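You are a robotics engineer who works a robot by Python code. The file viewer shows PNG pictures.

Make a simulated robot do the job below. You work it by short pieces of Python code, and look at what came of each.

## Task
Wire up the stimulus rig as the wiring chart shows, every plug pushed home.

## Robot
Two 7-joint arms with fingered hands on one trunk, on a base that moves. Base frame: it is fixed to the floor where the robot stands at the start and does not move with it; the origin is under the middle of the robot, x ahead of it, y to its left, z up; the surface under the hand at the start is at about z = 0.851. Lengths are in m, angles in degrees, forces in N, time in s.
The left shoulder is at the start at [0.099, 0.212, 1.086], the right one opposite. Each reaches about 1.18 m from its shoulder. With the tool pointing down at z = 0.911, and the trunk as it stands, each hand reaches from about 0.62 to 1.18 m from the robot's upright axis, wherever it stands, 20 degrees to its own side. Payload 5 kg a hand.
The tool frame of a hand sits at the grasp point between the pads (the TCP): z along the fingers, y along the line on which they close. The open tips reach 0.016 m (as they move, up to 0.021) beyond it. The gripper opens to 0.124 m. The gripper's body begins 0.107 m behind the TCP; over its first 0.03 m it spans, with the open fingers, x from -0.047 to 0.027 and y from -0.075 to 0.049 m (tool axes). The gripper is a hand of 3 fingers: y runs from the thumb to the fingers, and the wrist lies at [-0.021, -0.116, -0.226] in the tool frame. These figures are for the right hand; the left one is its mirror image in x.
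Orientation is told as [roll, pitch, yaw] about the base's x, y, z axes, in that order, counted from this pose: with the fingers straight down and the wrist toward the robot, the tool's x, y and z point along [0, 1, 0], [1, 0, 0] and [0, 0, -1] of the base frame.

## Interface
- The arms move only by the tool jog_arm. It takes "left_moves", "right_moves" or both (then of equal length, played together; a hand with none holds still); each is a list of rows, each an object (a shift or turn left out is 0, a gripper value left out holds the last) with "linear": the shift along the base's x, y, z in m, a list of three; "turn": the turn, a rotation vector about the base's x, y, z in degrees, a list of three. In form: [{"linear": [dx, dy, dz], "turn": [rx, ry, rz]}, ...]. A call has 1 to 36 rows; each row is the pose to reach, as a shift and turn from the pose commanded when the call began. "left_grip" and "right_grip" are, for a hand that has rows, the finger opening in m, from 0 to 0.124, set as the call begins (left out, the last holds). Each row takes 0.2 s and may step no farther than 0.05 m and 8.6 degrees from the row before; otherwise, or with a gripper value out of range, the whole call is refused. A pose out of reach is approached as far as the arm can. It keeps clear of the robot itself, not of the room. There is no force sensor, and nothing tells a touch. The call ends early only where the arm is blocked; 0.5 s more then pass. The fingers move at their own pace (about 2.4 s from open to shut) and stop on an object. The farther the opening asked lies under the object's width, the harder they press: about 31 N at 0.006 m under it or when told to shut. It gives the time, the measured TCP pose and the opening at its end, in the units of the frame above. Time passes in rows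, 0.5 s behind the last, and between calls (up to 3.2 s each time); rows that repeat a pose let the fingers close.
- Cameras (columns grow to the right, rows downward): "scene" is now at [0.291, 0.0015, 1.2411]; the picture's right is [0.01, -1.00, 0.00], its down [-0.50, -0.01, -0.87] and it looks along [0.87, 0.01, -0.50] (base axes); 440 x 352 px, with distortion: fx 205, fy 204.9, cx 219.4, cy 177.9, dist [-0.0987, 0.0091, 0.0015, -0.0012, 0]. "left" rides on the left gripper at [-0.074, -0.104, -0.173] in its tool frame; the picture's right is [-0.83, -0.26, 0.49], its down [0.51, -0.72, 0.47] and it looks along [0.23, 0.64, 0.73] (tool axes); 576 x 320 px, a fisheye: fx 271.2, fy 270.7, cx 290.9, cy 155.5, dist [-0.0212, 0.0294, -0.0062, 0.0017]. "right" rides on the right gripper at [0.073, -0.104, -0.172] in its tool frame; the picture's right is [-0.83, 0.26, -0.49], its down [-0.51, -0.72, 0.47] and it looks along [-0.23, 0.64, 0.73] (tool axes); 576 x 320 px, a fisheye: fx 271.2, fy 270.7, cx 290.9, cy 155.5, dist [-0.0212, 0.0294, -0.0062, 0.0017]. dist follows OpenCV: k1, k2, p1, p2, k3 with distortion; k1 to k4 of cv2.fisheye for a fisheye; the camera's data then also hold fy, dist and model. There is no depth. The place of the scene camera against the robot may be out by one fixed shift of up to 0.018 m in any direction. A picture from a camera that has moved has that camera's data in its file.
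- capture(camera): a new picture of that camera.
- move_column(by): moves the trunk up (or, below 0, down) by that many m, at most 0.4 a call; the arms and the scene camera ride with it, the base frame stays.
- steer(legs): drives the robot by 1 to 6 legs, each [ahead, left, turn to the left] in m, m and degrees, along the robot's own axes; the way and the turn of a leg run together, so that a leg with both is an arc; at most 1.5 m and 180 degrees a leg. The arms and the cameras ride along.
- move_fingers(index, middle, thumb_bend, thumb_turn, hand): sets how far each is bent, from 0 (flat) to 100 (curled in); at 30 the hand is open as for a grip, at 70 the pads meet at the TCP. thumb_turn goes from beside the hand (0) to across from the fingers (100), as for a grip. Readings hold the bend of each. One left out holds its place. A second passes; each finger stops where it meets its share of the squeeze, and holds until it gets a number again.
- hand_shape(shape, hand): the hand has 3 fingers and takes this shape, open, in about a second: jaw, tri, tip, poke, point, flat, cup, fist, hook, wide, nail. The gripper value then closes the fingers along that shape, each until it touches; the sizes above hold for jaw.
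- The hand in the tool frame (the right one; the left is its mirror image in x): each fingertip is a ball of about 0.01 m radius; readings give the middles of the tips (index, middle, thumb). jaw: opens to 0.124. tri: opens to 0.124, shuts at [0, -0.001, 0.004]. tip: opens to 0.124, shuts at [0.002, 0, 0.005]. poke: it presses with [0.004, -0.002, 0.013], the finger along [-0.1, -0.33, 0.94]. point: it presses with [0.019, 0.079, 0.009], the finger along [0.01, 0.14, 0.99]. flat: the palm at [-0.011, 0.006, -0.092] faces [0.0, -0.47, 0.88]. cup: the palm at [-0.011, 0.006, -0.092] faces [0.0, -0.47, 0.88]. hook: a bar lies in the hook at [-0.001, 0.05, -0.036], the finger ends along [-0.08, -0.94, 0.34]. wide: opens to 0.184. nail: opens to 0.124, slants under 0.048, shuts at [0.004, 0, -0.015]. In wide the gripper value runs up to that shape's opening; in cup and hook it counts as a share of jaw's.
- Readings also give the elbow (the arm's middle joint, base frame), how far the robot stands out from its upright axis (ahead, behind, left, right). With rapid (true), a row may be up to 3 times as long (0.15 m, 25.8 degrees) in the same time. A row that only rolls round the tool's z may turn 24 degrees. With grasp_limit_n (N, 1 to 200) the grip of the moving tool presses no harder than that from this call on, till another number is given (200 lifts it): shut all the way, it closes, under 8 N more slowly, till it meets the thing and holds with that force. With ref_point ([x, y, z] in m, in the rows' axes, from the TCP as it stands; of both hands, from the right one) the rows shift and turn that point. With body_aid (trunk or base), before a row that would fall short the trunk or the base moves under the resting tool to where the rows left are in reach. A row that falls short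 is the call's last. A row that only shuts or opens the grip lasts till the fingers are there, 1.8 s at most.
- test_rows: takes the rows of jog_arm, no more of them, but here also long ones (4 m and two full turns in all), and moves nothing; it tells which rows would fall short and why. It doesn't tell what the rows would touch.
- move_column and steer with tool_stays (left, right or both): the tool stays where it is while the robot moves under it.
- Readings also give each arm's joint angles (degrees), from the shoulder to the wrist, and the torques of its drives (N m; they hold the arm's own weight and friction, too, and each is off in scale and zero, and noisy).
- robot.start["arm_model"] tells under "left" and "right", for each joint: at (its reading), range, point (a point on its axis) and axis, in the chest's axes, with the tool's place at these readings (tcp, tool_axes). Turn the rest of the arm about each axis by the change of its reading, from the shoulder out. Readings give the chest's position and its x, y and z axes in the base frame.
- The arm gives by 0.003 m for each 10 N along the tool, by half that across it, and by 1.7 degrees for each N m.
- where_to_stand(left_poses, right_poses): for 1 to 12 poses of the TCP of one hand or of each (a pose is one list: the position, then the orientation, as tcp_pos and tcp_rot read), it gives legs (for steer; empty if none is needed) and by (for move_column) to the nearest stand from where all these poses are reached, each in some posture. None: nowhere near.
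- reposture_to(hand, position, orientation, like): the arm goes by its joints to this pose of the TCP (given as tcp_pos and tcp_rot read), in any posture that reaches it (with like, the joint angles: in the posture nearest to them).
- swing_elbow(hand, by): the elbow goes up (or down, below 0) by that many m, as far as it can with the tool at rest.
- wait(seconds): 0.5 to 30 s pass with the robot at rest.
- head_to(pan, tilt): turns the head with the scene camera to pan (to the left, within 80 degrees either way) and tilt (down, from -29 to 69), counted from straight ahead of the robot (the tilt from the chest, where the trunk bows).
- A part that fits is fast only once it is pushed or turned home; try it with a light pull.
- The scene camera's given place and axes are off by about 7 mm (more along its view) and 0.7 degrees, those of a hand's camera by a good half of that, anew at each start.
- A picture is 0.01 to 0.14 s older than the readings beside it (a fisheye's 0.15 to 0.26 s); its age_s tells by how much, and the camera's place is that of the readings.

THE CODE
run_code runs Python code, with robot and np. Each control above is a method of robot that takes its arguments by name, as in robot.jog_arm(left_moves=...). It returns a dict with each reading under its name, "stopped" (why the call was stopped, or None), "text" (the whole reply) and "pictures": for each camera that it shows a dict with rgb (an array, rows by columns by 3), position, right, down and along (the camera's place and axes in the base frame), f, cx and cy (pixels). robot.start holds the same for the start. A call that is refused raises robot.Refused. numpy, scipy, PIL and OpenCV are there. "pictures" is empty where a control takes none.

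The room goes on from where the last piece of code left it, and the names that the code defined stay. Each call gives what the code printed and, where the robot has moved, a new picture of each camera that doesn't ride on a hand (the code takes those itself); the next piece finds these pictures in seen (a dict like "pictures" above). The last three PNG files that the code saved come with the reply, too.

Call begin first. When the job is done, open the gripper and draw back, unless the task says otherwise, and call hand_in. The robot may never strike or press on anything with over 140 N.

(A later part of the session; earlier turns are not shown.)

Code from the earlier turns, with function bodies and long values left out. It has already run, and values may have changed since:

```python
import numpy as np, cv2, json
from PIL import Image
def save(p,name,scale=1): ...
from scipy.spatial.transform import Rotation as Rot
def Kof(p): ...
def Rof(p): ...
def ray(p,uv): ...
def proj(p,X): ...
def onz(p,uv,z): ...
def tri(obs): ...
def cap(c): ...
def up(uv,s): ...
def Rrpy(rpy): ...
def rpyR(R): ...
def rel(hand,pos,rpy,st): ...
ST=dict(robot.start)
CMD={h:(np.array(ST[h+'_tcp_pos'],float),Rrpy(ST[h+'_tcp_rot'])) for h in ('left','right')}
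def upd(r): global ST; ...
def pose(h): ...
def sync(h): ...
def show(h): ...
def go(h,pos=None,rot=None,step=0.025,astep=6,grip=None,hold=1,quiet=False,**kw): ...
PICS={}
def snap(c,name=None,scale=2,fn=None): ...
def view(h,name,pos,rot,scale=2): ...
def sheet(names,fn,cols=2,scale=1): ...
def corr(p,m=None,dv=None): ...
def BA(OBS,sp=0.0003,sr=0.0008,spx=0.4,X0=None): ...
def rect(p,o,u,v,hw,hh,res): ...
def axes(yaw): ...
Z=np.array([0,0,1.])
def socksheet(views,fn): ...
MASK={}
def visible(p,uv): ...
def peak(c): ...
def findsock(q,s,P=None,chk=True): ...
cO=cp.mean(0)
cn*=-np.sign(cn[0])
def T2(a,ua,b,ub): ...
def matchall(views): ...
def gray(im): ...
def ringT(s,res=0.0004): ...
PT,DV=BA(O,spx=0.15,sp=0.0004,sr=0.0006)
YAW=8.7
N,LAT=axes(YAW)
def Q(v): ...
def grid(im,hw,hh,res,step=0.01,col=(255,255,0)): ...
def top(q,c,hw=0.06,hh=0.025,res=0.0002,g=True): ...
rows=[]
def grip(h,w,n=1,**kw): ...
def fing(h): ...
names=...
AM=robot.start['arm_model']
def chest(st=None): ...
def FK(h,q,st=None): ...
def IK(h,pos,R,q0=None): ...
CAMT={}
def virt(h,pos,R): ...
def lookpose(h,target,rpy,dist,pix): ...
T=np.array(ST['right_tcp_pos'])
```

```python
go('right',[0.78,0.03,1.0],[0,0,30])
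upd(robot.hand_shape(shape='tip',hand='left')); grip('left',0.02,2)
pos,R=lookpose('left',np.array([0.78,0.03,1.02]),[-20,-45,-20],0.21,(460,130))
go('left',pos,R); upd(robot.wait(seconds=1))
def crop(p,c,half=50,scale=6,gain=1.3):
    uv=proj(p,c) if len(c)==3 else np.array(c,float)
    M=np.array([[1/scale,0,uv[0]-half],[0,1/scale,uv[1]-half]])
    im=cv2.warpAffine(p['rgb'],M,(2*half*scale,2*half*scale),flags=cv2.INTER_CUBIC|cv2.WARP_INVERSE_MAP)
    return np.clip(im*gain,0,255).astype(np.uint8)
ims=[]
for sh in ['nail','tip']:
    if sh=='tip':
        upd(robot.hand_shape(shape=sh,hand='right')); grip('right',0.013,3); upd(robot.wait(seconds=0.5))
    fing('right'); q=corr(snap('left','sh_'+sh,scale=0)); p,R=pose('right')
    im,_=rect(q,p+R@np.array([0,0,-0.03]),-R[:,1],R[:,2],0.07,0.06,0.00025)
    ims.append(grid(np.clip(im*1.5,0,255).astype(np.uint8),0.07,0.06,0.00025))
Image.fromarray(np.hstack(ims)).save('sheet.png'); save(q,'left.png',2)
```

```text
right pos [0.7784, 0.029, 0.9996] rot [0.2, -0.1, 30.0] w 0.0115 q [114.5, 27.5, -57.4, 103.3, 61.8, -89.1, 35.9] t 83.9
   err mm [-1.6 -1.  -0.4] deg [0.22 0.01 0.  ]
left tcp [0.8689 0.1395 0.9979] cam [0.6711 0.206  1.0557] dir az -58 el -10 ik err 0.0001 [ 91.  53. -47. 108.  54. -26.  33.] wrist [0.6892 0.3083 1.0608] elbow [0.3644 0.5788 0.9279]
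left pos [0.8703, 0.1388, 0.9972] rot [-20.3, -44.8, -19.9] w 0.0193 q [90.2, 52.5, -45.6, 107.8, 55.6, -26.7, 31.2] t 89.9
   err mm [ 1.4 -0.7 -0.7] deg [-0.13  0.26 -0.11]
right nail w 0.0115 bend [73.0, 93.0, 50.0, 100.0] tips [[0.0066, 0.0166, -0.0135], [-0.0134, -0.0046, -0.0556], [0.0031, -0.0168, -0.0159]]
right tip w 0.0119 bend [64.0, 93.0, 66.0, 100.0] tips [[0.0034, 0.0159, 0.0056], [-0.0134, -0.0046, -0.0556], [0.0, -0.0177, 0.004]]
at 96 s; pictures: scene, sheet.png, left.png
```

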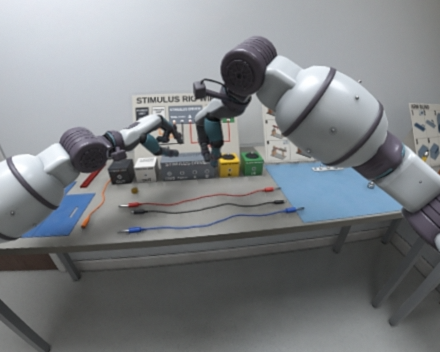

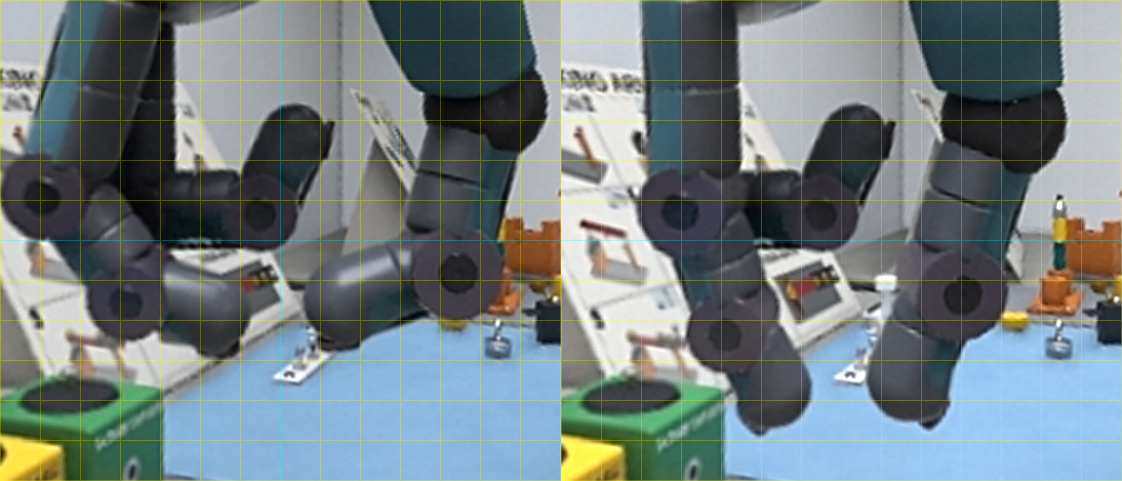

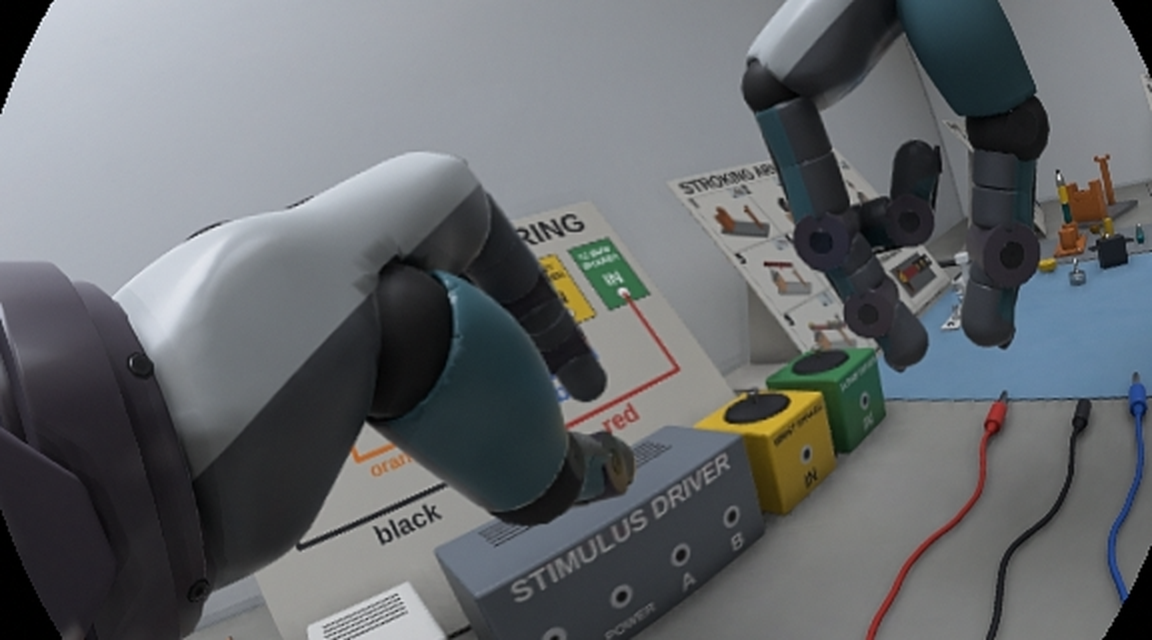

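```python
PLUG={'red':dict(R=0.0065,L=0.028,r=0.0032,l=0.030),'blue':dict(R=0.0065,L=0.028,r=0.0032,l=0.030),'black':dict(R=0.0055,L=0.028,r=0.00275,l=0.0095),'orange':dict(R=0.0055,L=0.028,r=0.00175,l=0.014)}
ZT=0.8502
def dirv(az,el=0): a,e=np.radians([az,el]); return np.array([np.cos(e)*np.cos(a),np.cos(e)*np.sin(a),np.sin(e)])
def azel(d): return np.degrees(np.arctan2(d[1],d[0])),np.degrees(np.arcsin(d[2]/np.linalg.norm(d)))
def NL(P): return np.array([P@N,P@LAT,P[2]])
def W(n,l,z): return n*N+l*LAT+z*Z
def side(q,S,d):
    v=S-q['position']; w=np.cross(v,d); w/=np.linalg.norm(w); return w
def wire(q,S,d,k):
    m=PLUG[k]; w=side(q,S,d); n=np.cross(d,w); t=np.linspace(0,2*np.pi,40)[:,None]; C=np.cos(t)*w+np.sin(t)*n; out=[]
    for s,r in ((0,m['R']),(-m['L'],m['R']),(m['l'],m['r'])): out.append(S+s*d+r*C)
    for a,b,r in ((0,-m['L'],m['R']),(0,m['l'],m['r']),(-m['L'],-m['L']-0.01,0.003)):
        for sg in(1,-1): out.append(np.array([S+a*d+sg*r*w,S+b*d+sg*r*w]))
    return out
def toplane(q,X,o,u,v):
    n=np.cross(u,v); D=X-q['position']; Y=q['position']+D*(((o-q['position'])@n)/(D@n))[:,None]
    return np.c_[(Y-o)@u,(Y-o)@v]
def plugview(q,S,d,k,hw=0.05,hh=0.018,res=0.00016,gain=1.4,extra=(),both=True):
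    w=side(q,S,d); u=d
    if np.cross(u,w)@(S-q['position'])<0: w=-w
    if w@(-Z)<-0.2 or (abs(w@Z)<=0.2 and w@N>0): u,w=-u,-w
    im,_=rect(q,S,u,w,hw,hh,res); im=np.ascontiguousarray(np.clip(im*gain,0,255).astype(np.uint8)); o=im.copy()
    for cs,col in ((wire(q,S,d,k),(0,255,0)),(extra,(255,0,255))):
        for c in cs:
            p=(toplane(q,c,S,u,w)+[hw,hh])/res
            cv2.polylines(o,[np.round(p*16).astype(np.int32)],False,col,1,cv2.LINE_AA,4)
    o=cv2.addWeighted(im,0.35,o,0.65,0)
    return np.hstack([im,o]) if both else o
def cgrad(q,X,nrm,sig=0.0004,span=0.003,res=0.0001):
    # colour gradient profile along nrm, averaged over points X
    t=np.arange(-span,span+res/2,res)
    P=X[:,None,:]+t[None,:,None]*nrm[:,None,:]
    uv=proj(q,P.reshape(-1,3)).reshape(len(X),len(t),2).astype(np.float32)
    im=cv2.remap(q['rgb'].astype(np.float32),uv[...,0],uv[...,1],cv2.INTER_CUBIC)
    from scipy.ndimage import gaussian_filter1d
    g=gaussian_filter1d(im.mean(0),sig/res,axis=0,order=1,mode='nearest')
    return t,g
def colmap(im,k):
    im=im.astype(np.float32); s=im.sum(-1)+30
    if k in('red','orange'): return (im[...,0]-im[...,2])/s
    if k=='blue': return (im[...,2]-im[...,0])/s
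    return -im.mean(-1)/255
def colmap2(im,k):
    im=im.astype(np.float32)
    if k in('red','orange'): return (im[...,0]-im[...,2])
    if k=='blue': return (im[...,2]-im[...,0])
    return -im.mean(-1)
def findcol(q,k,c,z,rad=0.035):
    # body of a lying plug near c, from a top view
    res=0.0004; im,uv=rect(q,np.array([c[0],c[1],z]),-LAT,-N,rad,rad,res); g=cv2.GaussianBlur(colmap2(im,k),(0,0),1)
    bg=np.median(g); th=bg+0.5*(np.percentile(g,97)-bg)
    m=(g>th).astype(np.uint8); m=cv2.morphologyEx(m,cv2.MORPH_CLOSE,np.ones((7,7),np.uint8)); m=cv2.morphologyEx(m,cv2.MORPH_OPEN,cv2.getStructuringElement(cv2.MORPH_ELLIPSE,(23,23)))
    n,lab,st,ce=cv2.connectedComponentsWithStats(m)
    i=1+np.argmin([np.hypot(*(ce[j]-rad/res))+(1e3 if st[j,4]<900 else 0) for j in range(1,n)])
    ys,xs=np.nonzero(lab==i); P=np.c_[xs,ys]*res-rad; mu=P.mean(0); e=np.linalg.svd(P-mu,full_matrices=False)[2][0]
    return np.array([c[0],c[1],z])-LAT*mu[0]-N*mu[1], -LAT*e[0]-N*e[1]
def edgefit(qs,S,d,k,segs,span=0.002,iters=3,fixz=None,verbose=True,prior=None):
    # segs: per view a list of (s0,s1,radius,kind) or ('end',s,radius)
    S=np.array(S,float);d=np.array(d,float)
    for it in range(iters):
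        a=np.cross(Z,d);a/=np.linalg.norm(a);b=np.cross(d,a);A=[];y=[];info=[]
        for q,sg in zip(qs,segs):
            w=side(q,S,d)
            for s in sg:
                if s[0]=='end':
                    _,s0,r,sign=s; v=S+s0*d-q['position']; v/=np.linalg.norm(v); n=np.cross(w,v); n*=np.sign(n@d)*sign
                    e=np.cross(d,w); e*=np.sign(e@n)
                    X=np.array([S+s0*d+r*(np.cos(t)*e+np.sin(t)*w) for t in (-1.0,-0.85,0.85,1.0)])
                    t,g=cgrad(q,X,np.tile(n,(len(X),1)),span=span*1.5); sc=-colmap2(g,k); o=t[np.argmax(sc)]
                    A.append(np.r_[n,s0*(n@a),s0*(n@b)]*0.7);y.append(o*0.7); info.append(('end',s0,round(o*1000,2)))
                    continue
                s0,s1,r,kind=s; X=S+np.linspace(s0,s1,12)[:,None]*d; sc=0
                for sgn in (1,-1):
                    t,g=cgrad(q,X+sgn*r*w,np.tile(w,(len(X),1)),span=span)
                    sc=sc+(np.maximum(-sgn*colmap2(g,k),0) if kind=='c' else np.linalg.norm(g,axis=1))**0.7
                o=t[np.argmax(sc)]; sm=(s0+s1)/2
                A.append(np.r_[w,sm*(w@a),sm*(w@b)]);y.append(o); info.append((round(sm,4),round(o*1000,2)))
        A=np.array(A);y=np.array(y)
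        reg=np.diag([0.03,0.03,0.03,0.001,0.001]); ry=np.zeros(5)
        if fixz is not None: reg[2,2]=10;ry[2]=10*(fixz-S[2]);reg[4,4]=1;ry[4]=-d[2]
        x=np.linalg.lstsq(np.vstack([A,reg]),np.r_[y,ry],rcond=None)[0]
        S=S+x[:3]; d=d+x[3]*a+x[4]*b; d/=np.linalg.norm(d)
    if verbose: print('S',S,'NL',NL(S),'az,el',np.round(azel(d),1),info)
    return S,d
def lying(qs,k,c,az,fn='sheet.png'):
    m=PLUG[k]; z=ZT+m['R']
    C,e=findcol(qs[0],k,c,z); e*=np.sign(e@dirv(az)); S=C+e*m['L']/2
    sg=[(-0.010,-0.003,m['R'],'c'),(-0.017,-0.011,m['R'],'c'),(-0.025,-0.018,m['R'],'c'),('end',0,m['R'],1),('end',-m['L'],m['R'],-1)]
    S,d=edgefit(qs,S,e,k,[sg]*len(qs),fixz=z)
    Image.fromarray(np.vstack([plugview(q,S,d,k) for q in qs])).save(fn)
    return S,d
S,d=lying([Q('Rc8'),Q('Rc0'),Q('Lc1'),Q('Lc2')],'red',[0.8506,-0.1586],-80)
```

```text
S [ 0.8546 -0.1702  0.8567] NL [ 0.819  -0.2975  0.8567] az,el [-77.1   0. ] [(-0.0065, np.float64(0.0)), (-0.014, np.float64(-0.1)), (-0.0215, np.float64(0.0)), ('end', 0, np.float64(-0.5)), ('end', -0.028, np.float64(-0.8)), (-0.0065, np.float64(0.1)), (-0.014, np.float64(0.0)), (-0.0215, np.float64(-0.1)), ('end', 0, np.float64(-0.0)), ('end', -0.028, np.float64(-0.7)), (-0.0065, np.float64(-0.1)), (-0.014, np.float64(-0.1)), (-0.0215, np.float64(-0.1)), ('end', 0, np.float64(-0.6)), ('end', -0.028, np.float64(-0.0)), (-0.0065, np.float64(0.3)), (-0.014, np.float64(0.3)), (-0.0215, np.float64(0.2)), ('end', 0, np.float64(-0.2)), ('end', -0.028, np.float64(0.3))]
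at 96 s; pictures: sheet.png
```

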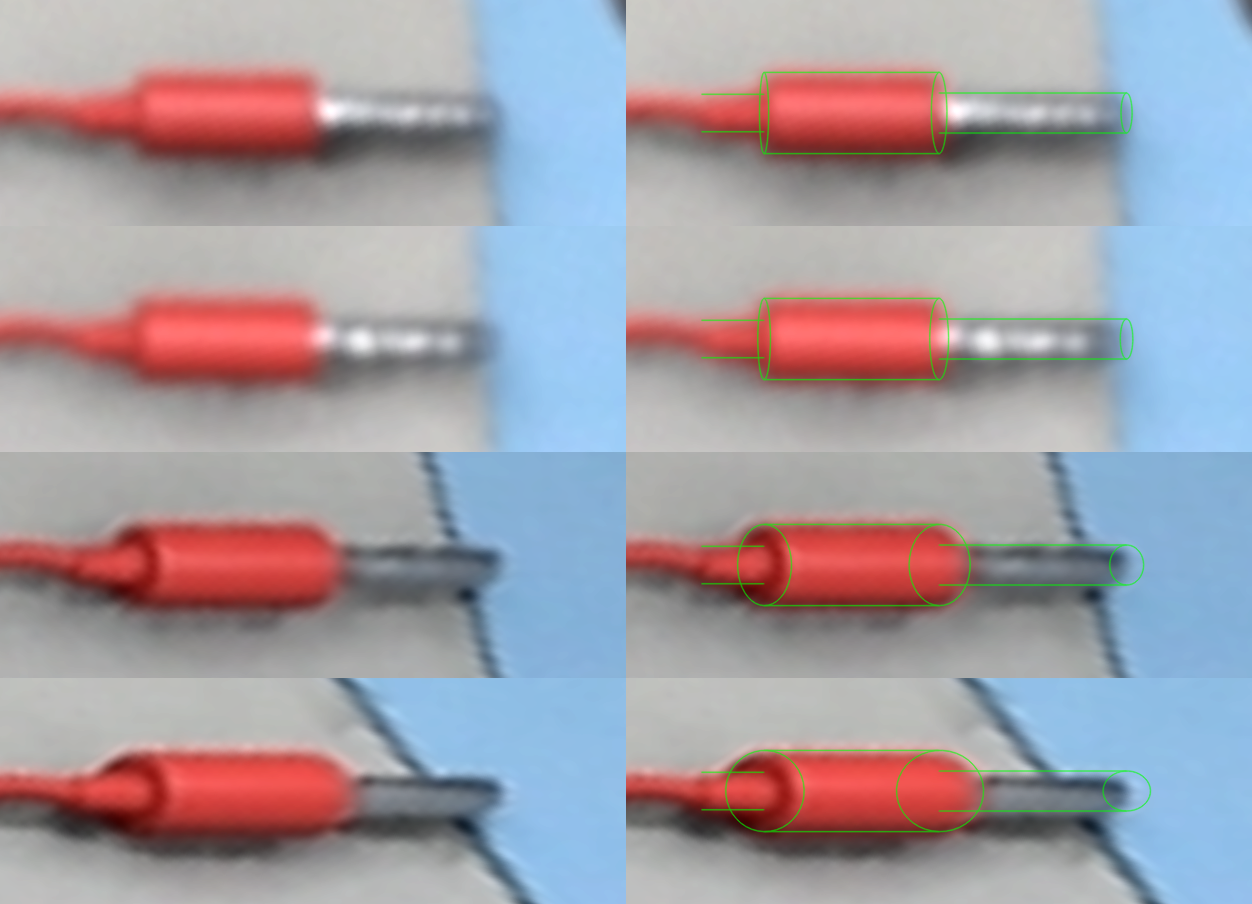

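```python
def Rhand(h,d,lean=12):
    d=np.array([d[0],d[1],0.]);d/=np.linalg.norm(d);l=np.radians(lean)
    z=-Z*np.cos(l)+d*np.sin(l); x=(d*np.cos(l)+Z*np.sin(l))*(1 if h=='left' else -1)
    return np.stack([x,np.cross(z,x),z],1)
def pinch(h):
    t=np.array(ST[h+'_fingertips']); return (t[0]+t[2])/2
def goc(h,pos,R,tol=0.0006,n=3,w=0.6,**kw):
    # go, then correct the command by the measured error
    pos=np.array(pos,float); go(h,pos+BIAS[h],R,quiet=True,**kw)
    for i in range(n):
        upd(robot.wait(seconds=w)); e=pos-pose(h)[0]
        if np.linalg.norm(e)<tol or np.linalg.norm(e)>0.012: break
        BIAS[h]=BIAS[h]+e; go(h,pos+BIAS[h],R,quiet=True)
    else: upd(robot.wait(seconds=w))
    pm,Rm=pose(h); print(h,'at',pm,'NL',NL(pm),'err mm',np.round((pm-pos)*1000,1),'deg',np.round(Rot.from_matrix(Rm@np.array(R).T).as_rotvec(degrees=True),1),'bias',np.round(BIAS[h]*1000,1),'q',ST[h+'_joint angles'])
BIAS={'left':np.zeros(3),'right':np.zeros(3)}
PL={'S':S,'d':d}
Rg=Rhand('right',d); print(rpyR(Rg))
grip('right',0.026,2); fing('right')
G=S-0.017*d
pp=np.array([0.001,-0.0007,0.0045])
tg=G-Rg@pp; tg[2]=0.895
goc('right',tg,Rg)
for rpy,pix in (([-20,-35,-35],(450,150)),([-10,-30,-40],(430,150)),([-10,-30,-45],(400,120)),([0,-20,-50],(400,80))):
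    lookpose('left',G+[0,0,0.01],rpy,0.24,pix)
```

```text
[-12.       0.      12.8887]
right tip w 0.0242 bend [60.0, 93.0, 62.0, 100.0] tips [[0.0024, 0.0231, 0.0065], [-0.0134, -0.0046, -0.0556], [0.0001, -0.0233, 0.0038]]
right at [ 0.8509 -0.153   0.8937] NL [ 0.818  -0.2799  0.8937] err mm [-0.6  0.5 -1.3] deg [0.2 0.  0.2] bias [ 2.  -0.2  0.6] q [108.8, 39.3, -62.4, 101.6, 47.2, -87.0, 35.7]
left tcp [ 0.9448 -0.0487  0.8607] cam [0.7817 0.0591 0.9538] dir az -72 el -21 ik err 0.0000 [101.  32. -66.  82.  85. -23.  -1.] wrist [0.8267 0.1526 0.9619] elbow [0.4892 0.437  0.9232]
left tcp [ 0.9273 -0.0537  0.8771] cam [0.7615 0.036  0.9836] dir az -65 el -29 ik err 0.0001 [103.  32. -64.  87.  68. -34.  10.] wrist [0.8054 0.127  1.0084] elbow [0.4951 0.4345 0.9343]
left tcp [ 0.9134 -0.0553  0.8483] cam [0.756  0.0485 0.9548] dir az -65 el -22 ik err 0.0000 [103.  33. -68.  86.  80. -30.  -1.] wrist [0.8078 0.1354 0.9796] elbow [0.4912 0.4421 0.9355]
left tcp [ 0.9212 -0.0341  0.8444] cam [0.7651 0.044  0.9725] dir az -67 el -26 ik err 0.0000 [107.  32. -70.  85.  74. -41.  -1.] wrist [0.818  0.122  1.0167] elbow [0.5062 0.4322 0.963 ]
at 103 s; pictures: scene
```

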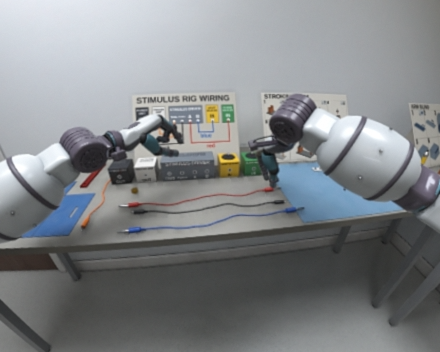

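```python
HS=np.array([[0.002,0.02,0.005,.013],[0.002,0.03,-0.015,.013],[0.002,0.043,-0.037,.015],[-0.016,0.04,-0.04,.015],[-0.005,0.047,-0.065,.025],[-0.005,0.05,-0.09,.028],[0,-0.02,0.004,.013],[0,-0.033,-0.017,.015],[0,-0.042,-0.058,.02],[0,-0.035,-0.09,.028],[-0.005,0.0,-0.12,.04],[-0.01,-0.045,-0.145,.045],[-0.015,-0.08,-0.19,.045],[-0.021,-0.116,-0.226,.06],[0.075,-0.108,-0.18,.025]])
def spheres(h,pos,R,pts=None):
    P=HS[:,:3]*([-1,1,1] if h=='left' else 1); o=np.c_[pos+P@R.T,HS[:,3]]
    if pts is not None:
        o=np.vstack([o]+[np.r_[pts[5]+(pts[3]-pts[5])*t,r] for t,r in ((0.15,.06),(0.3,.08),(0.45,.09),(0.6,.08),(0.8,.07),(1,.07))])
    return o
def envclear(sp):
    n=sp[:,:3]@N;l=sp[:,:3]@LAT;z=sp[:,2];r=sp[:,3]
    tab=np.hypot(np.maximum(0.65-n,0),np.maximum(z-0.865,0))-r
    box=np.sqrt(np.maximum(np.maximum(0.924-n,n-1.0),0)**2+np.maximum(np.maximum(-0.30-l,l-0.255),0)**2+np.maximum(z-0.925,0)**2)-r
    ch=np.hypot(np.maximum((sp[:,:3]-cO)@cn,0),np.maximum(np.maximum(l-0.2,0),0))-r
    return min(tab.min(),box.min(),ch.min())
def mutual(a,b): return (np.linalg.norm(a[:,None,:3]-b[None,:,:3],axis=2)-a[:,None,3]-b[None,:,3]).min()
def cursph(h):
    p,R=pose(h); return spheres(h,p,R,FK(h,ST[h+'_joint angles'])[2])
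def posesph(h,p,R):
    return spheres(h,p,R,IK(h,p,R)[2])
import itertools
def findlook(h,target,az,el,dist,others=None,mc=0.035,top=3):
    o='right' if h=='left' else 'left'; sg=1 if h=='left' else -1
    others=np.vstack(others if others is not None else [cursph(o)]); cam=np.array(target)-dirv(az,el)*dist; c=[]
    from scipy.ndimage import distance_transform_edt
    D=distance_transform_edt(MASK[h])
    for ro,pi,ya in itertools.product(range(-40,41,10),range(-60,11,10),range(-90,50,10)):
        rpy=[sg*ro,pi,sg*ya];R=Rrpy(rpy);pos=cam-R@CAMT[h][0]
        uv=proj(virt(h,pos,R),target)
        if not(0<=uv[0]<575 and 0<=uv[1]<319) or D[int(uv[1]),int(uv[0])]<50: continue
        if sg*(uv[0]-291)<0: continue
        sp=spheres(h,pos,R)
        if envclear(sp)<0.025 or mutual(sp,others)<mc: continue
        c.append((np.linalg.norm(Rot.from_matrix(R@pose(h)[1].T).as_rotvec())+0.3*np.linalg.norm(np.radians(rpy)),rpy,pos,R,uv))
    c.sort(key=lambda t:t[0]); out=[]
    for _,rpy,pos,R,uv in c[:40]:
        q,e,pts=IK(h,pos,R); rg=np.array(AM[h]['range']); mg=np.minimum(q-rg[:,0],rg[:,1]-q).min(); sp=spheres(h,pos,R,pts)
        if e>1e-3 or mg<5 or envclear(sp)<0.025 or mutual(sp,others)<mc or q[3]<30: continue
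        print(rpy,pos,'pix',np.round(uv),'clear %.3f %.3f'%(envclear(sp),mutual(sp,others)),np.round(q)); out.append((pos,R))
        if len(out)>=top: break
    if not out: print('no pose',len(c))
    return out
def pathclear(h,pos,R,p0=None,R0_=None):
    o='right' if h=='left' else 'left'; ot=cursph(o)
    if p0 is None: p0,R0_=pose(h)
    rv=Rot.from_matrix(R@R0_.T).as_rotvec(); q=ST[h+'_joint angles']; r=[]
    for t in np.linspace(0,1,11)[1:]:
        p=p0+(pos-p0)*t;Rr=Rot.from_rotvec(rv*t).as_matrix()@R0_; q,e,pts=IK(h,p,Rr,q); sp=spheres(h,p,Rr,pts); r.append((envclear(sp),mutual(sp,ot),-e))
    return np.min(r,0)
def safego(h,pos,R,me=0.015,mm=0.025,**kw):
    R=np.array(R) if np.ndim(R)==2 else Rrpy(R); pos=np.array(pos,float)
    c=pathclear(h,pos,R)
    if c[0]<me or c[1]<mm or c[2]<-0.002: raise Exception('path not clear %s'%c)
    go(h,pos,R,**kw)
for az,el,ds in ((-77,-30,0.22),(-77,-40,0.22),(-77,-20,0.24)):
    print(az,el,ds); o=findlook('left',G+[0,0,0.01],az,el,ds)
```

```text
-77 -30 0.22
no pose 0
-77 -40 0.22
[40, -30, -80] [ 0.9999 -0.0957  0.9838] pix [524.  98.] clear 0.033 0.036 [118.  27. -77.  80.  72. -21. -26.]
-77 -20 0.24
no pose 0
at 103 s; pictures: none, as the robot has not moved
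```

```python
MASKJ=dict(MASK)
pl=np.array([(0,245),(110,270),(180,222),(310,192),(400,143),(475,143),(500,185),(575,270),(615,380),(645,470),(620,505),(530,535),(470,510),(385,448),(318,548),(218,640),(0,640)])/2
pr=np.array([(1152,292),(1040,308),(960,255),(850,215),(770,166),(710,170),(670,210),(600,290),(555,380),(535,455),(560,500),(650,535),(720,510),(790,455),(860,560),(935,600),(945,640),(1152,640)])/2
for h,poly in (('left',pl),('right',pr)):
    m=np.ones((320,576),np.uint8); cv2.fillPoly(m,[poly.astype(np.int32)],0)
    yy,xx=np.mgrid[:320,:576]; m[np.hypot(xx-290.9,yy-155.5)>292]=0; m[:2]=0;m[-2:]=0;m[:,:2]=0;m[:,-2:]=0
    MASK[h]=m
for az,el,ds in ((-60,-30,0.28),(-77,-35,0.26),(-70,-30,0.3)):
    print(az,el,ds); o=findlook('left',G+[0,0,0.01],az,el,ds)
Ri=Rhand('right',N); pi_=PT['GRN']-N*0.05
for az,el,ds in ((-70,-30,0.22),(-70,-30,0.26),(-75,-40,0.22),(-70,-20,0.3)):
    print('ins',az,el,ds); o=findlook('left',PT['GRN']-N*0.02,az,el,ds,others=[posesph('right',pi_,Ri),posesph('right',pi_+N*0.035,Ri)])
```

```text
-60 -30 0.28
[20, -50, -60] [ 0.9262 -0.0339  0.9979] pix [498. 198.] clear 0.034 0.051 [100.  36. -58.  98.  45. -21.  12.]
[30, -40, -60] [ 0.9359 -0.0057  0.9856] pix [501. 125.] clear 0.032 0.075 [102.  36. -58. 100.  36. -33.  12.]
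[30, -50, -70] [ 0.9224 -0.0418  1.0132] pix [504. 196.] clear 0.045 0.048 [103.  36. -61.  98.  46. -17.   7.]
-77 -35 0.26
[30, -40, -80] [ 0.9756 -0.075   0.9948] pix [510. 153.] clear 0.041 0.050 [112.  30. -69.  80. 101. -22. -48.]
[40, -30, -80] [ 0.9899 -0.0524  0.9916] pix [504.  82.] clear 0.041 0.059 [118.  31. -76.  83.  76. -22. -29.]
[40, -40, -90] [ 0.9686 -0.0854  1.0158] pix [518. 151.] clear 0.063 0.047 [111.  29. -66.  81. 107. -22. -62.]
-70 -30 0.3
[0, -50, -50] [ 0.9454 -0.0202  0.9858] pix [493. 214.] clear 0.030 0.071 [108.  38. -69.  89.  88. -13. -12.]
[-10, -50, -50] [ 0.9259 -0.046   0.9798] pix [452. 242.] clear 0.027 0.037 [102.  34. -58.  86. 108. -22. -32.]
[10, -50, -60] [ 0.9432 -0.026   0.9953] pix [494. 203.] clear 0.039 0.065 [111.  38. -71.  89.  98. -12. -26.]
ins -70 -30 0.22
[40, -40, -80] [ 1.0553 -0.0497  0.9904] pix [506. 125.] clear 0.034 0.062 [113.  26. -69.  69. 106. -17. -62.]
[30, -60, -90] [ 1.0155 -0.096   1.0243] pix [498. 268.] clear 0.042 0.044 [ 133.   22. -113.   62.   54.   39.   36.]
[40, -50, -90] [ 1.0336 -0.0785  1.0146] pix [513. 197.] clear 0.058 0.054 [ 137.   24. -117.   66.   60.   29.   22.]
ins -70 -30 0.26
[0, -50, -50] [ 1.0395 -0.0195  0.9796] pix [493. 214.] clear 0.026 0.085 [105.  26. -57.  69. 108. -23. -44.]
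[10, -50, -60] [ 1.0373 -0.0252  0.989 ] pix [494. 203.] clear 0.032 0.083 [105.  26. -55.  69. 110. -25. -52.]
[20, -40, -60] [1.0505 0.0046 0.9711] pix [501. 130.] clear 0.025 0.097 [113.  30. -70.  72.  90. -21. -30.]
ins -75 -40 0.22
[10, -50, -70] [ 1.0477 -0.1037  1.0004] pix [499. 259.] clear 0.038 0.059 [107.  14. -48.  54. 116. -39. -66.]
[20, -40, -70] [ 1.0659 -0.0766  0.9825] pix [513. 186.] clear 0.028 0.068 [112.  18. -60.  58. 106. -32. -56.]
[20, -50, -80] [ 1.0432 -0.1096  1.013 ] pix [509. 252.] clear 0.038 0.060 [107.  13. -47.  54. 117. -40. -74.]
ins -70 -20 0.3
[10, -60, -60] [1.0183 0.0274 0.9952] pix [497. 201.] clear 0.026 0.103 [ 131.   36. -109.   73.   61.   27.   31.]
[20, -60, -70] [1.0141 0.0226 1.005 ] pix [498. 198.] clear 0.032 0.099 [ 131.   36. -109.   74.   59.   28.   29.]
[30, -50, -70] [1.0295 0.0464 0.9895] pix [501. 125.] clear 0.035 0.118 [ 134.   37. -110.   77.   70.   17.   11.]
at 103 s; pictures: none, as the robot has not moved
```

```python
safego('left',[0.9432,-0.026,0.9953],[10,-50,-60])
upd(robot.wait(seconds=1.0)); show('right')
def tipcirc(q,h):
    p,R=pose(h); out=[]
    for i in (0,2):
        c=p+R@np.array(ST[h+'_fingertips'][i]); v=c-q['position'];v/=np.linalg.norm(v);a=np.cross(v,Z);a/=np.linalg.norm(a);b=np.cross(v,a)
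        t=np.linspace(0,2*np.pi,30)[:,None]; out.append(c+0.01*(np.cos(t)*a+np.sin(t)*b))
    return out
def overlay(q,c,curves,half=45,scale=6,gain=1.3):
    im=np.ascontiguousarray(crop(q,c,half,scale,gain)); uv0=proj(q,c); o=im.copy()
    for cs,col in curves:
        for cu_ in cs:
            p=(proj(q,cu_)-uv0+half)*scale
            cv2.polylines(o,[np.round(p*16).astype(np.int32)],False,col,1,cv2.LINE_AA,4)
    return cv2.addWeighted(im,0.3,o,0.7,0)
def both(h,c,S=None,d=None,k=None,fn='sheet.png',half=50,extra=()):
    qs=[corr(snap(x,scale=0)) for x in ('left','right')]
    Image.fromarray(np.hstack([overlay(q,c,[(tipcirc(q,h),(255,255,0)),(extra,(255,0,255))]+([(wire(q,S,d,k),(0,255,0))] if S is not None else []),half) for q in qs])).save(fn)
    Image.fromarray(np.hstack([q['rgb'] for q in qs])).save('full.png')
    return qs
qs=both('right',G+[0,0,0.015],S,d,'red')
```

```text
left pos [0.9438, -0.0265, 0.9971] rot [9.6, -49.9, -59.9] w 0.0193 q [107.4, 37.1, -65.8, 88.9, 94.6, -15.4, -25.8] t 105.3
   err mm [ 0.6 -0.5  1.8] deg [-0.04  0.27 -0.21]
right pos [0.8521, -0.1546, 0.894] rot [-11.8, 0.0, 13.1] w 0.0242 q [109.3, 39.5, -63.0, 101.6, 47.5, -86.7, 36.0] t 106.3
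at 106 s; pictures: scene, sheet.png, full.png
```

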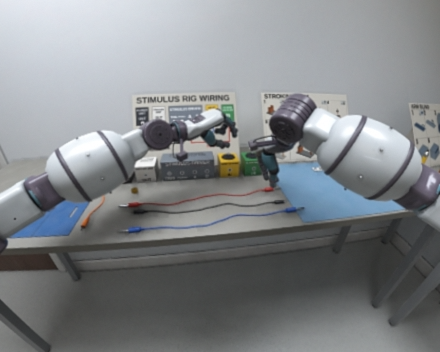

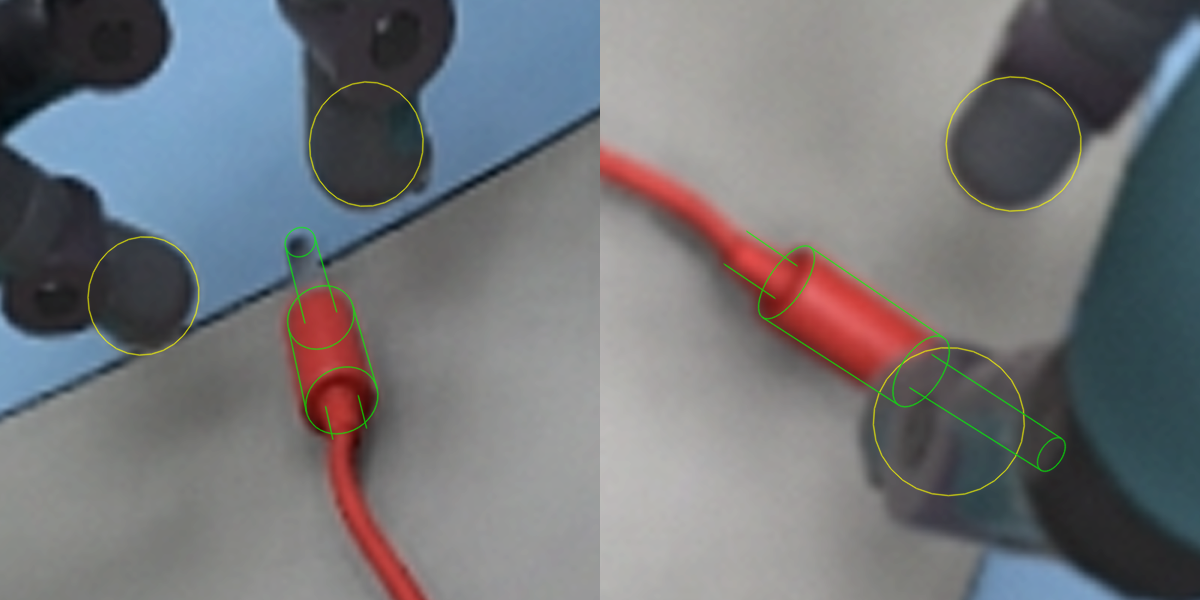

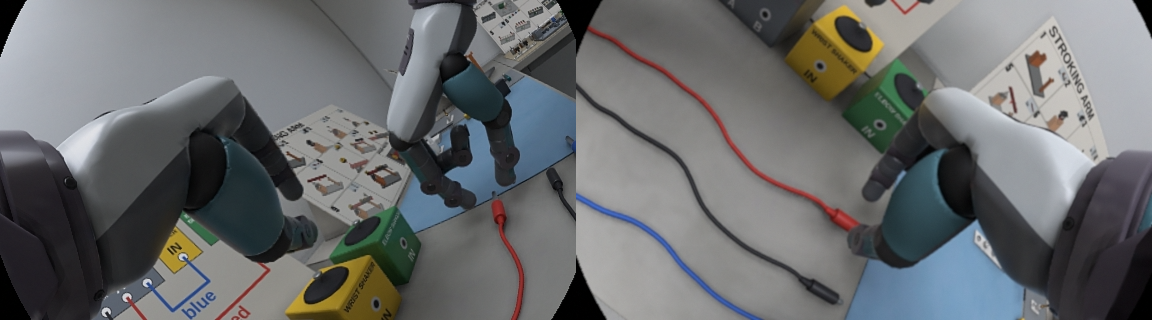

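```python
p0,R0_=CMD['right']
for dv in ([0,0,0],[0,0,1],[0,0,2],[0,0,3],[0,0,2],[0,0,1],[0,0,0],[0,1,0],[0,2,0],[0,3,0],[0,2,0],[0,1,0],[0,0,0],[1,0,0],[2,0,0],[3,0,0],[2,0,0],[0,0,0]):
    go('right',p0+np.array(dv)/1000,R0_,quiet=True); a=(pose('right')[0]-p0)*1000
    upd(robot.wait(seconds=1)); print(dv,np.round(a,1),np.round((pose('right')[0]-p0)*1000,1),ST['chest position'],ST['clock'])
```

```text
[0, 0, 0] [-1.4 -1.  -1.6] [-1.4 -1.  -1.6] [0.0826, -0.0004, 1.0984] 107.7
[0, 0, 1] [-1.1  0.8 -0.9] [-1.2  0.8 -1. ] [0.0826, -0.0004, 1.0984] 109.3
[0, 0, 2] [-0.3 -0.5  1. ] [-0.4 -0.5  0.9] [0.0826, -0.0004, 1.0984] 110.8
[0, 0, 3] [-1.4  0.   2.4] [-1.3  0.   2.2] [0.0826, -0.0004, 1.0984] 112.3
[0, 0, 2] [-0.7  0.3  1.3] [-0.7  0.2  1.4] [0.0826, -0.0004, 1.0984] 113.8
[0, 0, 1] [ 1.   0.3 -1.2] [ 0.9  0.4 -1.1] [0.0826, -0.0004, 1.0984] 115.3
[0, 0, 0] [ 0.9  0.4 -1.1] [ 0.9  0.4 -1.1] [0.0826, -0.0004, 1.0984] 116.7
[0, 1, 0] [-0.3  1.4 -1.7] [-0.3  1.2 -1.7] [0.0826, -0.0004, 1.0984] 118.4
[0, 2, 0] [ 0.2  1.1 -0.1] [ 0.1  1.  -0.1] [0.0826, -0.0004, 1.0984] 119.8
[0, 3, 0] [-0.1  4.3 -0.6] [-0.1  4.  -0.6] [0.0826, -0.0004, 1.0984] 121.4
[0, 2, 0] [-0.4  2.5 -1.3] [-0.4  2.7 -1.3] [0.0826, -0.0004, 1.0984] 122.9
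[0, 1, 0] [-0.5  1.4 -1.2] [-0.5  1.5 -1.2] [0.0826, -0.0004, 1.0984] 124.3
[0, 0, 0] [-0.2  0.6 -0.4] [-0.2  0.6 -0.4] [0.0826, -0.0004, 1.0984] 125.8
[1, 0, 0] [ 1.1 -0.3 -1. ] [ 1.  -0.3 -1. ] [0.0826, -0.0004, 1.0984] 127.3
[2, 0, 0] [1.  0.4 0.2] [1.  0.3 0.1] [0.0826, -0.0004, 1.0984] 128.8
[3, 0, 0] [ 3.4 -0.3 -0.3] [ 3.5 -0.3 -0.2] [0.0826, -0.0004, 1.0984] 130.4
[2, 0, 0] [ 2.1  0.7 -0.8] [ 2.   0.9 -0.8] [0.0826, -0.0004, 1.0984] 131.8
[0, 0, 0] [ 0.1 -0.8 -0. ] [ 0.3 -0.5 -0. ] [0.0826, -0.0004, 1.0984] 133.4
at 133 s; pictures: scene
```

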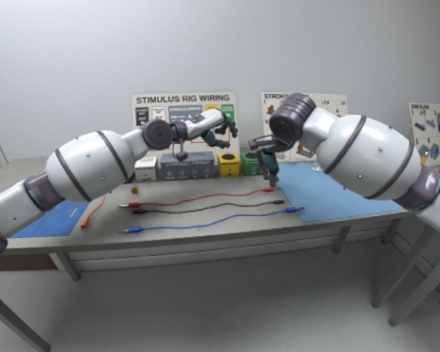

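```python
def track(p_ref,p,uv,half=12,s=6,sc=4):
    a=crop(p_ref,uv,half,sc,1).astype(np.float32); b=crop(p,uv,half+s,sc,1).astype(np.float32)
    dd,mx=peak(cv2.matchTemplate(b,a,cv2.TM_CCOEFF_NORMED)); return dd/sc
ref=corr(snap('left',scale=0)); p,R=pose('right'); th=p+R@np.array(ST['right_fingertips'][2])
uvt=proj(ref,th); uvp=proj(ref,S); J=np.stack([(proj(ref,th+e*0.001)-uvt) for e in np.eye(3)],1); print(J)
for dv in ([0,0,0.5],[0,0,1],[0,0,1.5],[0,0,1],[0,0,0.5],[0,0,0],[0.5,0,0],[1,0,0],[1.5,0,0],[1,0,0],[0.5,0,0],[0,0,0]):
    go('right',p0+np.array(dv)/1000,R0_,quiet=True); upd(robot.wait(seconds=0.6))
    q=snap('left',scale=0); a=track(ref,q,uvt,10);b=track(ref,q,uvp)
    print(dv,'pred',np.round(J@dv,2),'meas',np.round(a-b,2),'static',np.round(b,2))
```

```text
[[-0.8534 -0.0187 -0.4147]
 [ 0.3992  0.5158 -0.8094]]
[0, 0, 0.5] pred [-0.21 -0.4 ] meas [ 0.93 -0.36] static [ 0.   -0.02]
[0, 0, 1] pred [-0.41 -0.81] meas [ 0.94 -0.36] static [0.01 0.01]
[0, 0, 1.5] pred [-0.62 -1.21] meas [ 0.94 -0.94] static [-0.02  0.01]
[0, 0, 1] pred [-0.41 -0.81] meas [ 0.92 -0.91] static [0.01 0.01]
[0, 0, 0.5] pred [-0.21 -0.4 ] meas [ 0.03 -0.54] static [-0.02  0.04]
[0, 0, 0] pred [0. 0.] meas [0.5  0.24] static [-0.02 -0.01]
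[0.5, 0, 0] pred [-0.43  0.2 ] meas [0.51 0.23] static [-0.02 -0.01]
[1, 0, 0] pred [-0.85  0.4 ] meas [-0.34  0.75] static [-0.01  0.04]
[1.5, 0, 0] pred [-1.28  0.6 ] meas [-0.26  0.73] static [-0.03 -0.01]
[1, 0, 0] pred [-0.85  0.4 ] meas [-0.28  0.73] static [-0.01  0.01]
[0.5, 0, 0] pred [-0.43  0.2 ] meas [-0.26  0.73] static [-0.03  0.  ]
[0, 0, 0] pred [0. 0.] meas [-0.29  0.72] static [0. 0.]
at 147 s; pictures: scene
```

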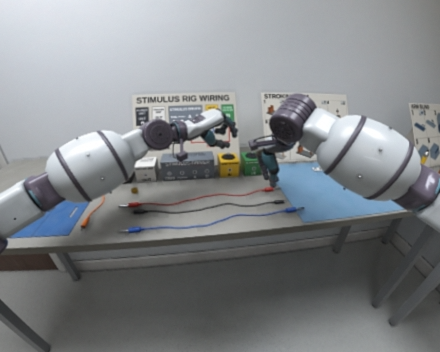

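```python
BIAS['right']=np.array([0.0005,0,0.0007])
def gob(h,pos,R,w=0.6,**kw):
    pos=np.array(pos,float); go(h,pos+BIAS[h],R,quiet=True,**kw); upd(robot.wait(seconds=w))
    pm,Rm=pose(h); print(h,'NL',NL(pm),'err mm',np.round((pm-pos)*1000,1),'deg',np.round(Rot.from_matrix(Rm@np.array(R).T).as_rotvec(degrees=True),1),'tq',ST[h+'_joint torques'])
tg=G-Rg@pp; tg[2]=0.872
gob('right',tg,Rg,step=0.01)
tg[2]=0.868
gob('right',tg,Rg,step=0.004)
tg[2]=0.866
gob('right',tg,Rg,step=0.004); fing('right')
qs=both('right',G+[0,0,0.008],S,d,'red')
```

```text
right NL [ 0.8196 -0.2804  0.8709] err mm [ 1.1  0.3 -1.1] deg [0.2 0.  0.2] tq [43.76, 3.79, 16.08, 7.07, -1.28, 1.17, -0.06]
right NL [ 0.8201 -0.2806  0.8682] err mm [1.6 0.2 0.2] deg [0.2 0.  0.2] tq [43.61, 2.88, 14.1, 6.94, -1.0, 1.05, 0.16]
right NL [ 0.8192 -0.2816  0.8673] err mm [ 0.9 -0.9  1.3] deg [ 0.2 -0.1  0.3] tq [40.12, 3.71, 14.83, 4.83, -0.75, 0.54, 0.05]
right tip w 0.0269 bend [61.0, 93.0, 61.0, 100.0] tips [[0.0013, 0.0226, 0.0048], [-0.0134, -0.0046, -0.0556], [-0.0002, -0.0242, 0.0046]]
at 151 s; pictures: scene, sheet.png, full.png
```

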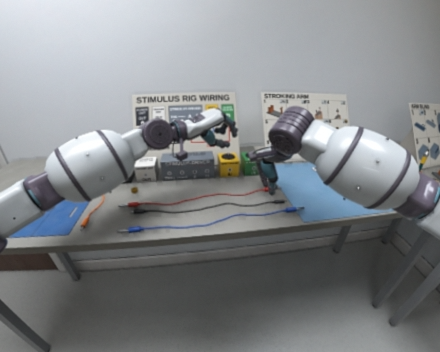

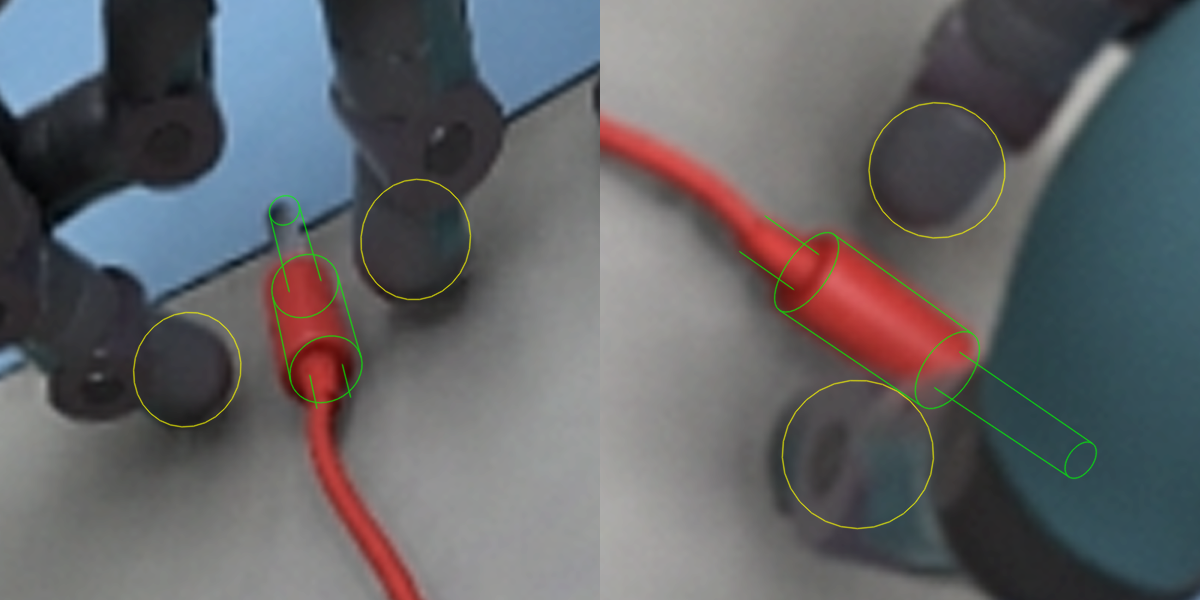

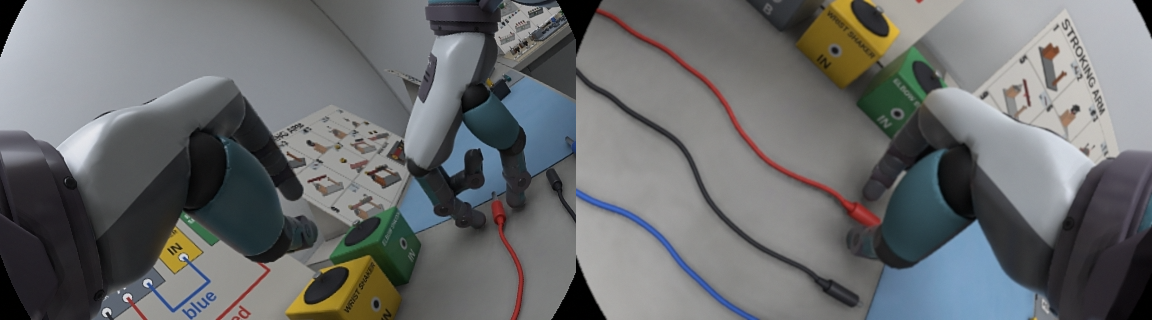

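```python
grip('right',0.0,2,grasp_limit_n=15); upd(robot.wait(seconds=0.5)); fing('right')
qs0=both('right',G+[0,0,0.008],S,d,'red',fn='a.png')
tg[2]=0.89
gob('right',tg,Rg,step=0.006); fing('right')
qs=both('right',G+[0,0,0.025],S+[0,0,0.023],d,'red')
```

```text
right tip w 0.0042 bend [66.0, 96.0, 67.0, 100.0] tips [[0.0031, 0.012, 0.006], [-0.0131, -0.0044, -0.0612], [0.0004, -0.0152, 0.0029]]
right NL [ 0.8181 -0.2827  0.889 ] err mm [-0.1 -2.2 -1. ] deg [0.1 0.2 0.2] tq [45.03, 2.14, 14.18, 6.55, -1.17, 1.01, 0.19]
right tip w 0.0 bend [67.0, 94.0, 70.0, 100.0] tips [[0.0038, 0.0068, 0.006], [-0.0129, -0.0031, -0.0591], [-0.0005, -0.0091, 0.0035]]
at 155 s; pictures: scene, a.png, sheet.png, full.png
```

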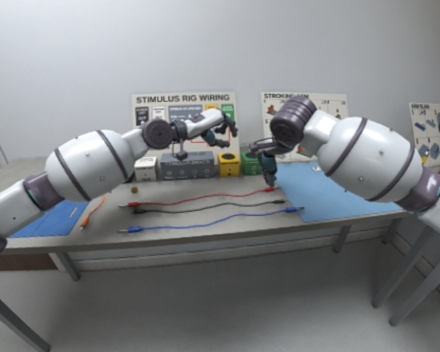

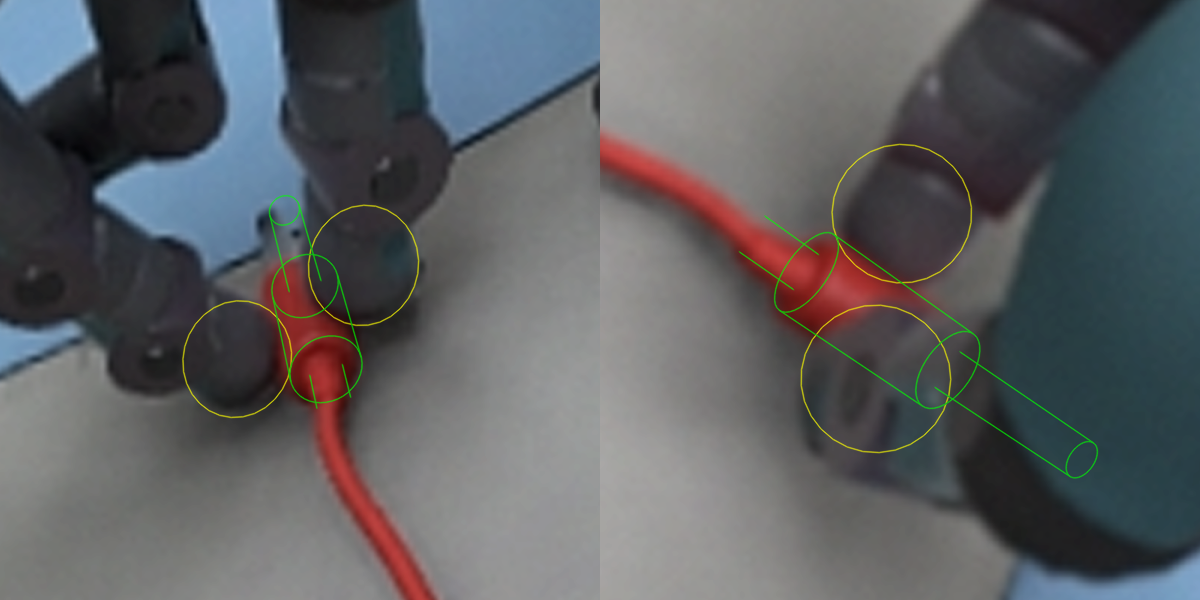

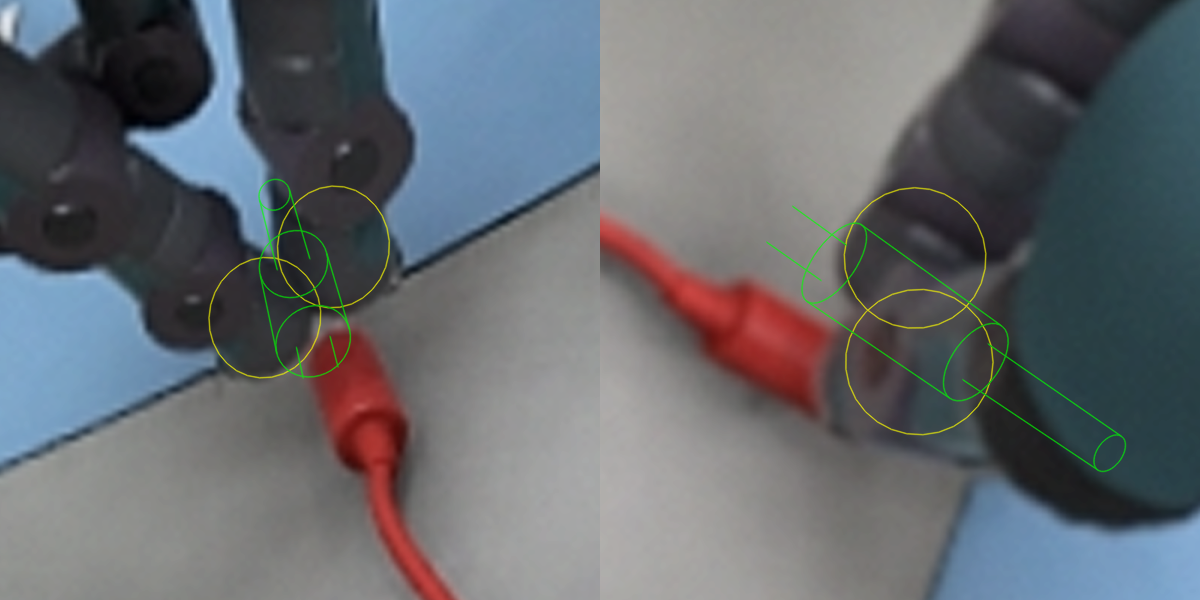

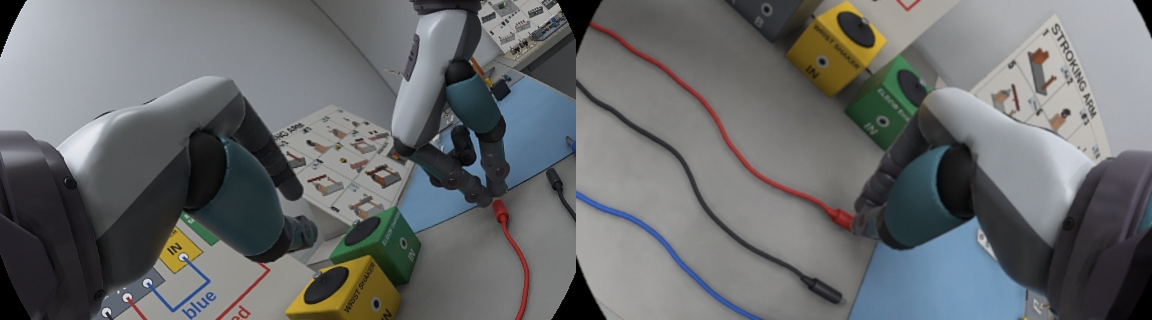

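```python
tg[2]=0.905
gob('right',tg,Rg,step=0.01)
upd(robot.hand_shape(shape='nail',hand='right')); grip('right',0.024,3); upd(robot.wait(seconds=0.5)); fing('right')
Rg=Rhand('right',d,0); tg=G+N*0.0+d*0.015; tg[2]=0.90
gob('right',tg,Rg)
qs=[corr(snap(x,scale=0)) for x in ('right','left')]
S,d=lying(qs[:1],'red',S-0.014*d,-77,'a.png')
qs=both('right',G+[0,0,0.02],S,d,'red')
```

```text
right NL [ 0.8171 -0.2824  0.9053] err mm [-1.1 -2.1  0.3] deg [0.1 0.2 0.2] tq [44.05, 2.38, 15.21, 6.1, -1.08, 1.08, 0.16]
right nail w 0.0239 bend [72.0, 93.0, 50.0, 100.0] tips [[0.0055, 0.022, -0.014], [-0.0133, -0.0047, -0.057], [0.0026, -0.023, -0.0158]]
right NL [ 0.8177 -0.2962  0.9009] err mm [-1.1 -0.9  0.9] deg [0.1 0.  0. ] tq [43.17, 4.3, 14.47, 6.6, -0.77, 1.16, 0.13]
S [ 0.8527 -0.1719  0.8567] NL [ 0.8169 -0.2989  0.8567] az,el [-72.7  -0. ] [(-0.0065, np.float64(0.1)), (-0.014, np.float64(0.0)), (-0.0215, np.float64(0.0)), ('end', 0, np.float64(-0.4)), ('end', -0.028, np.float64(-0.4))]
at 165 s; pictures: scene, a.png, sheet.png, full.png
```

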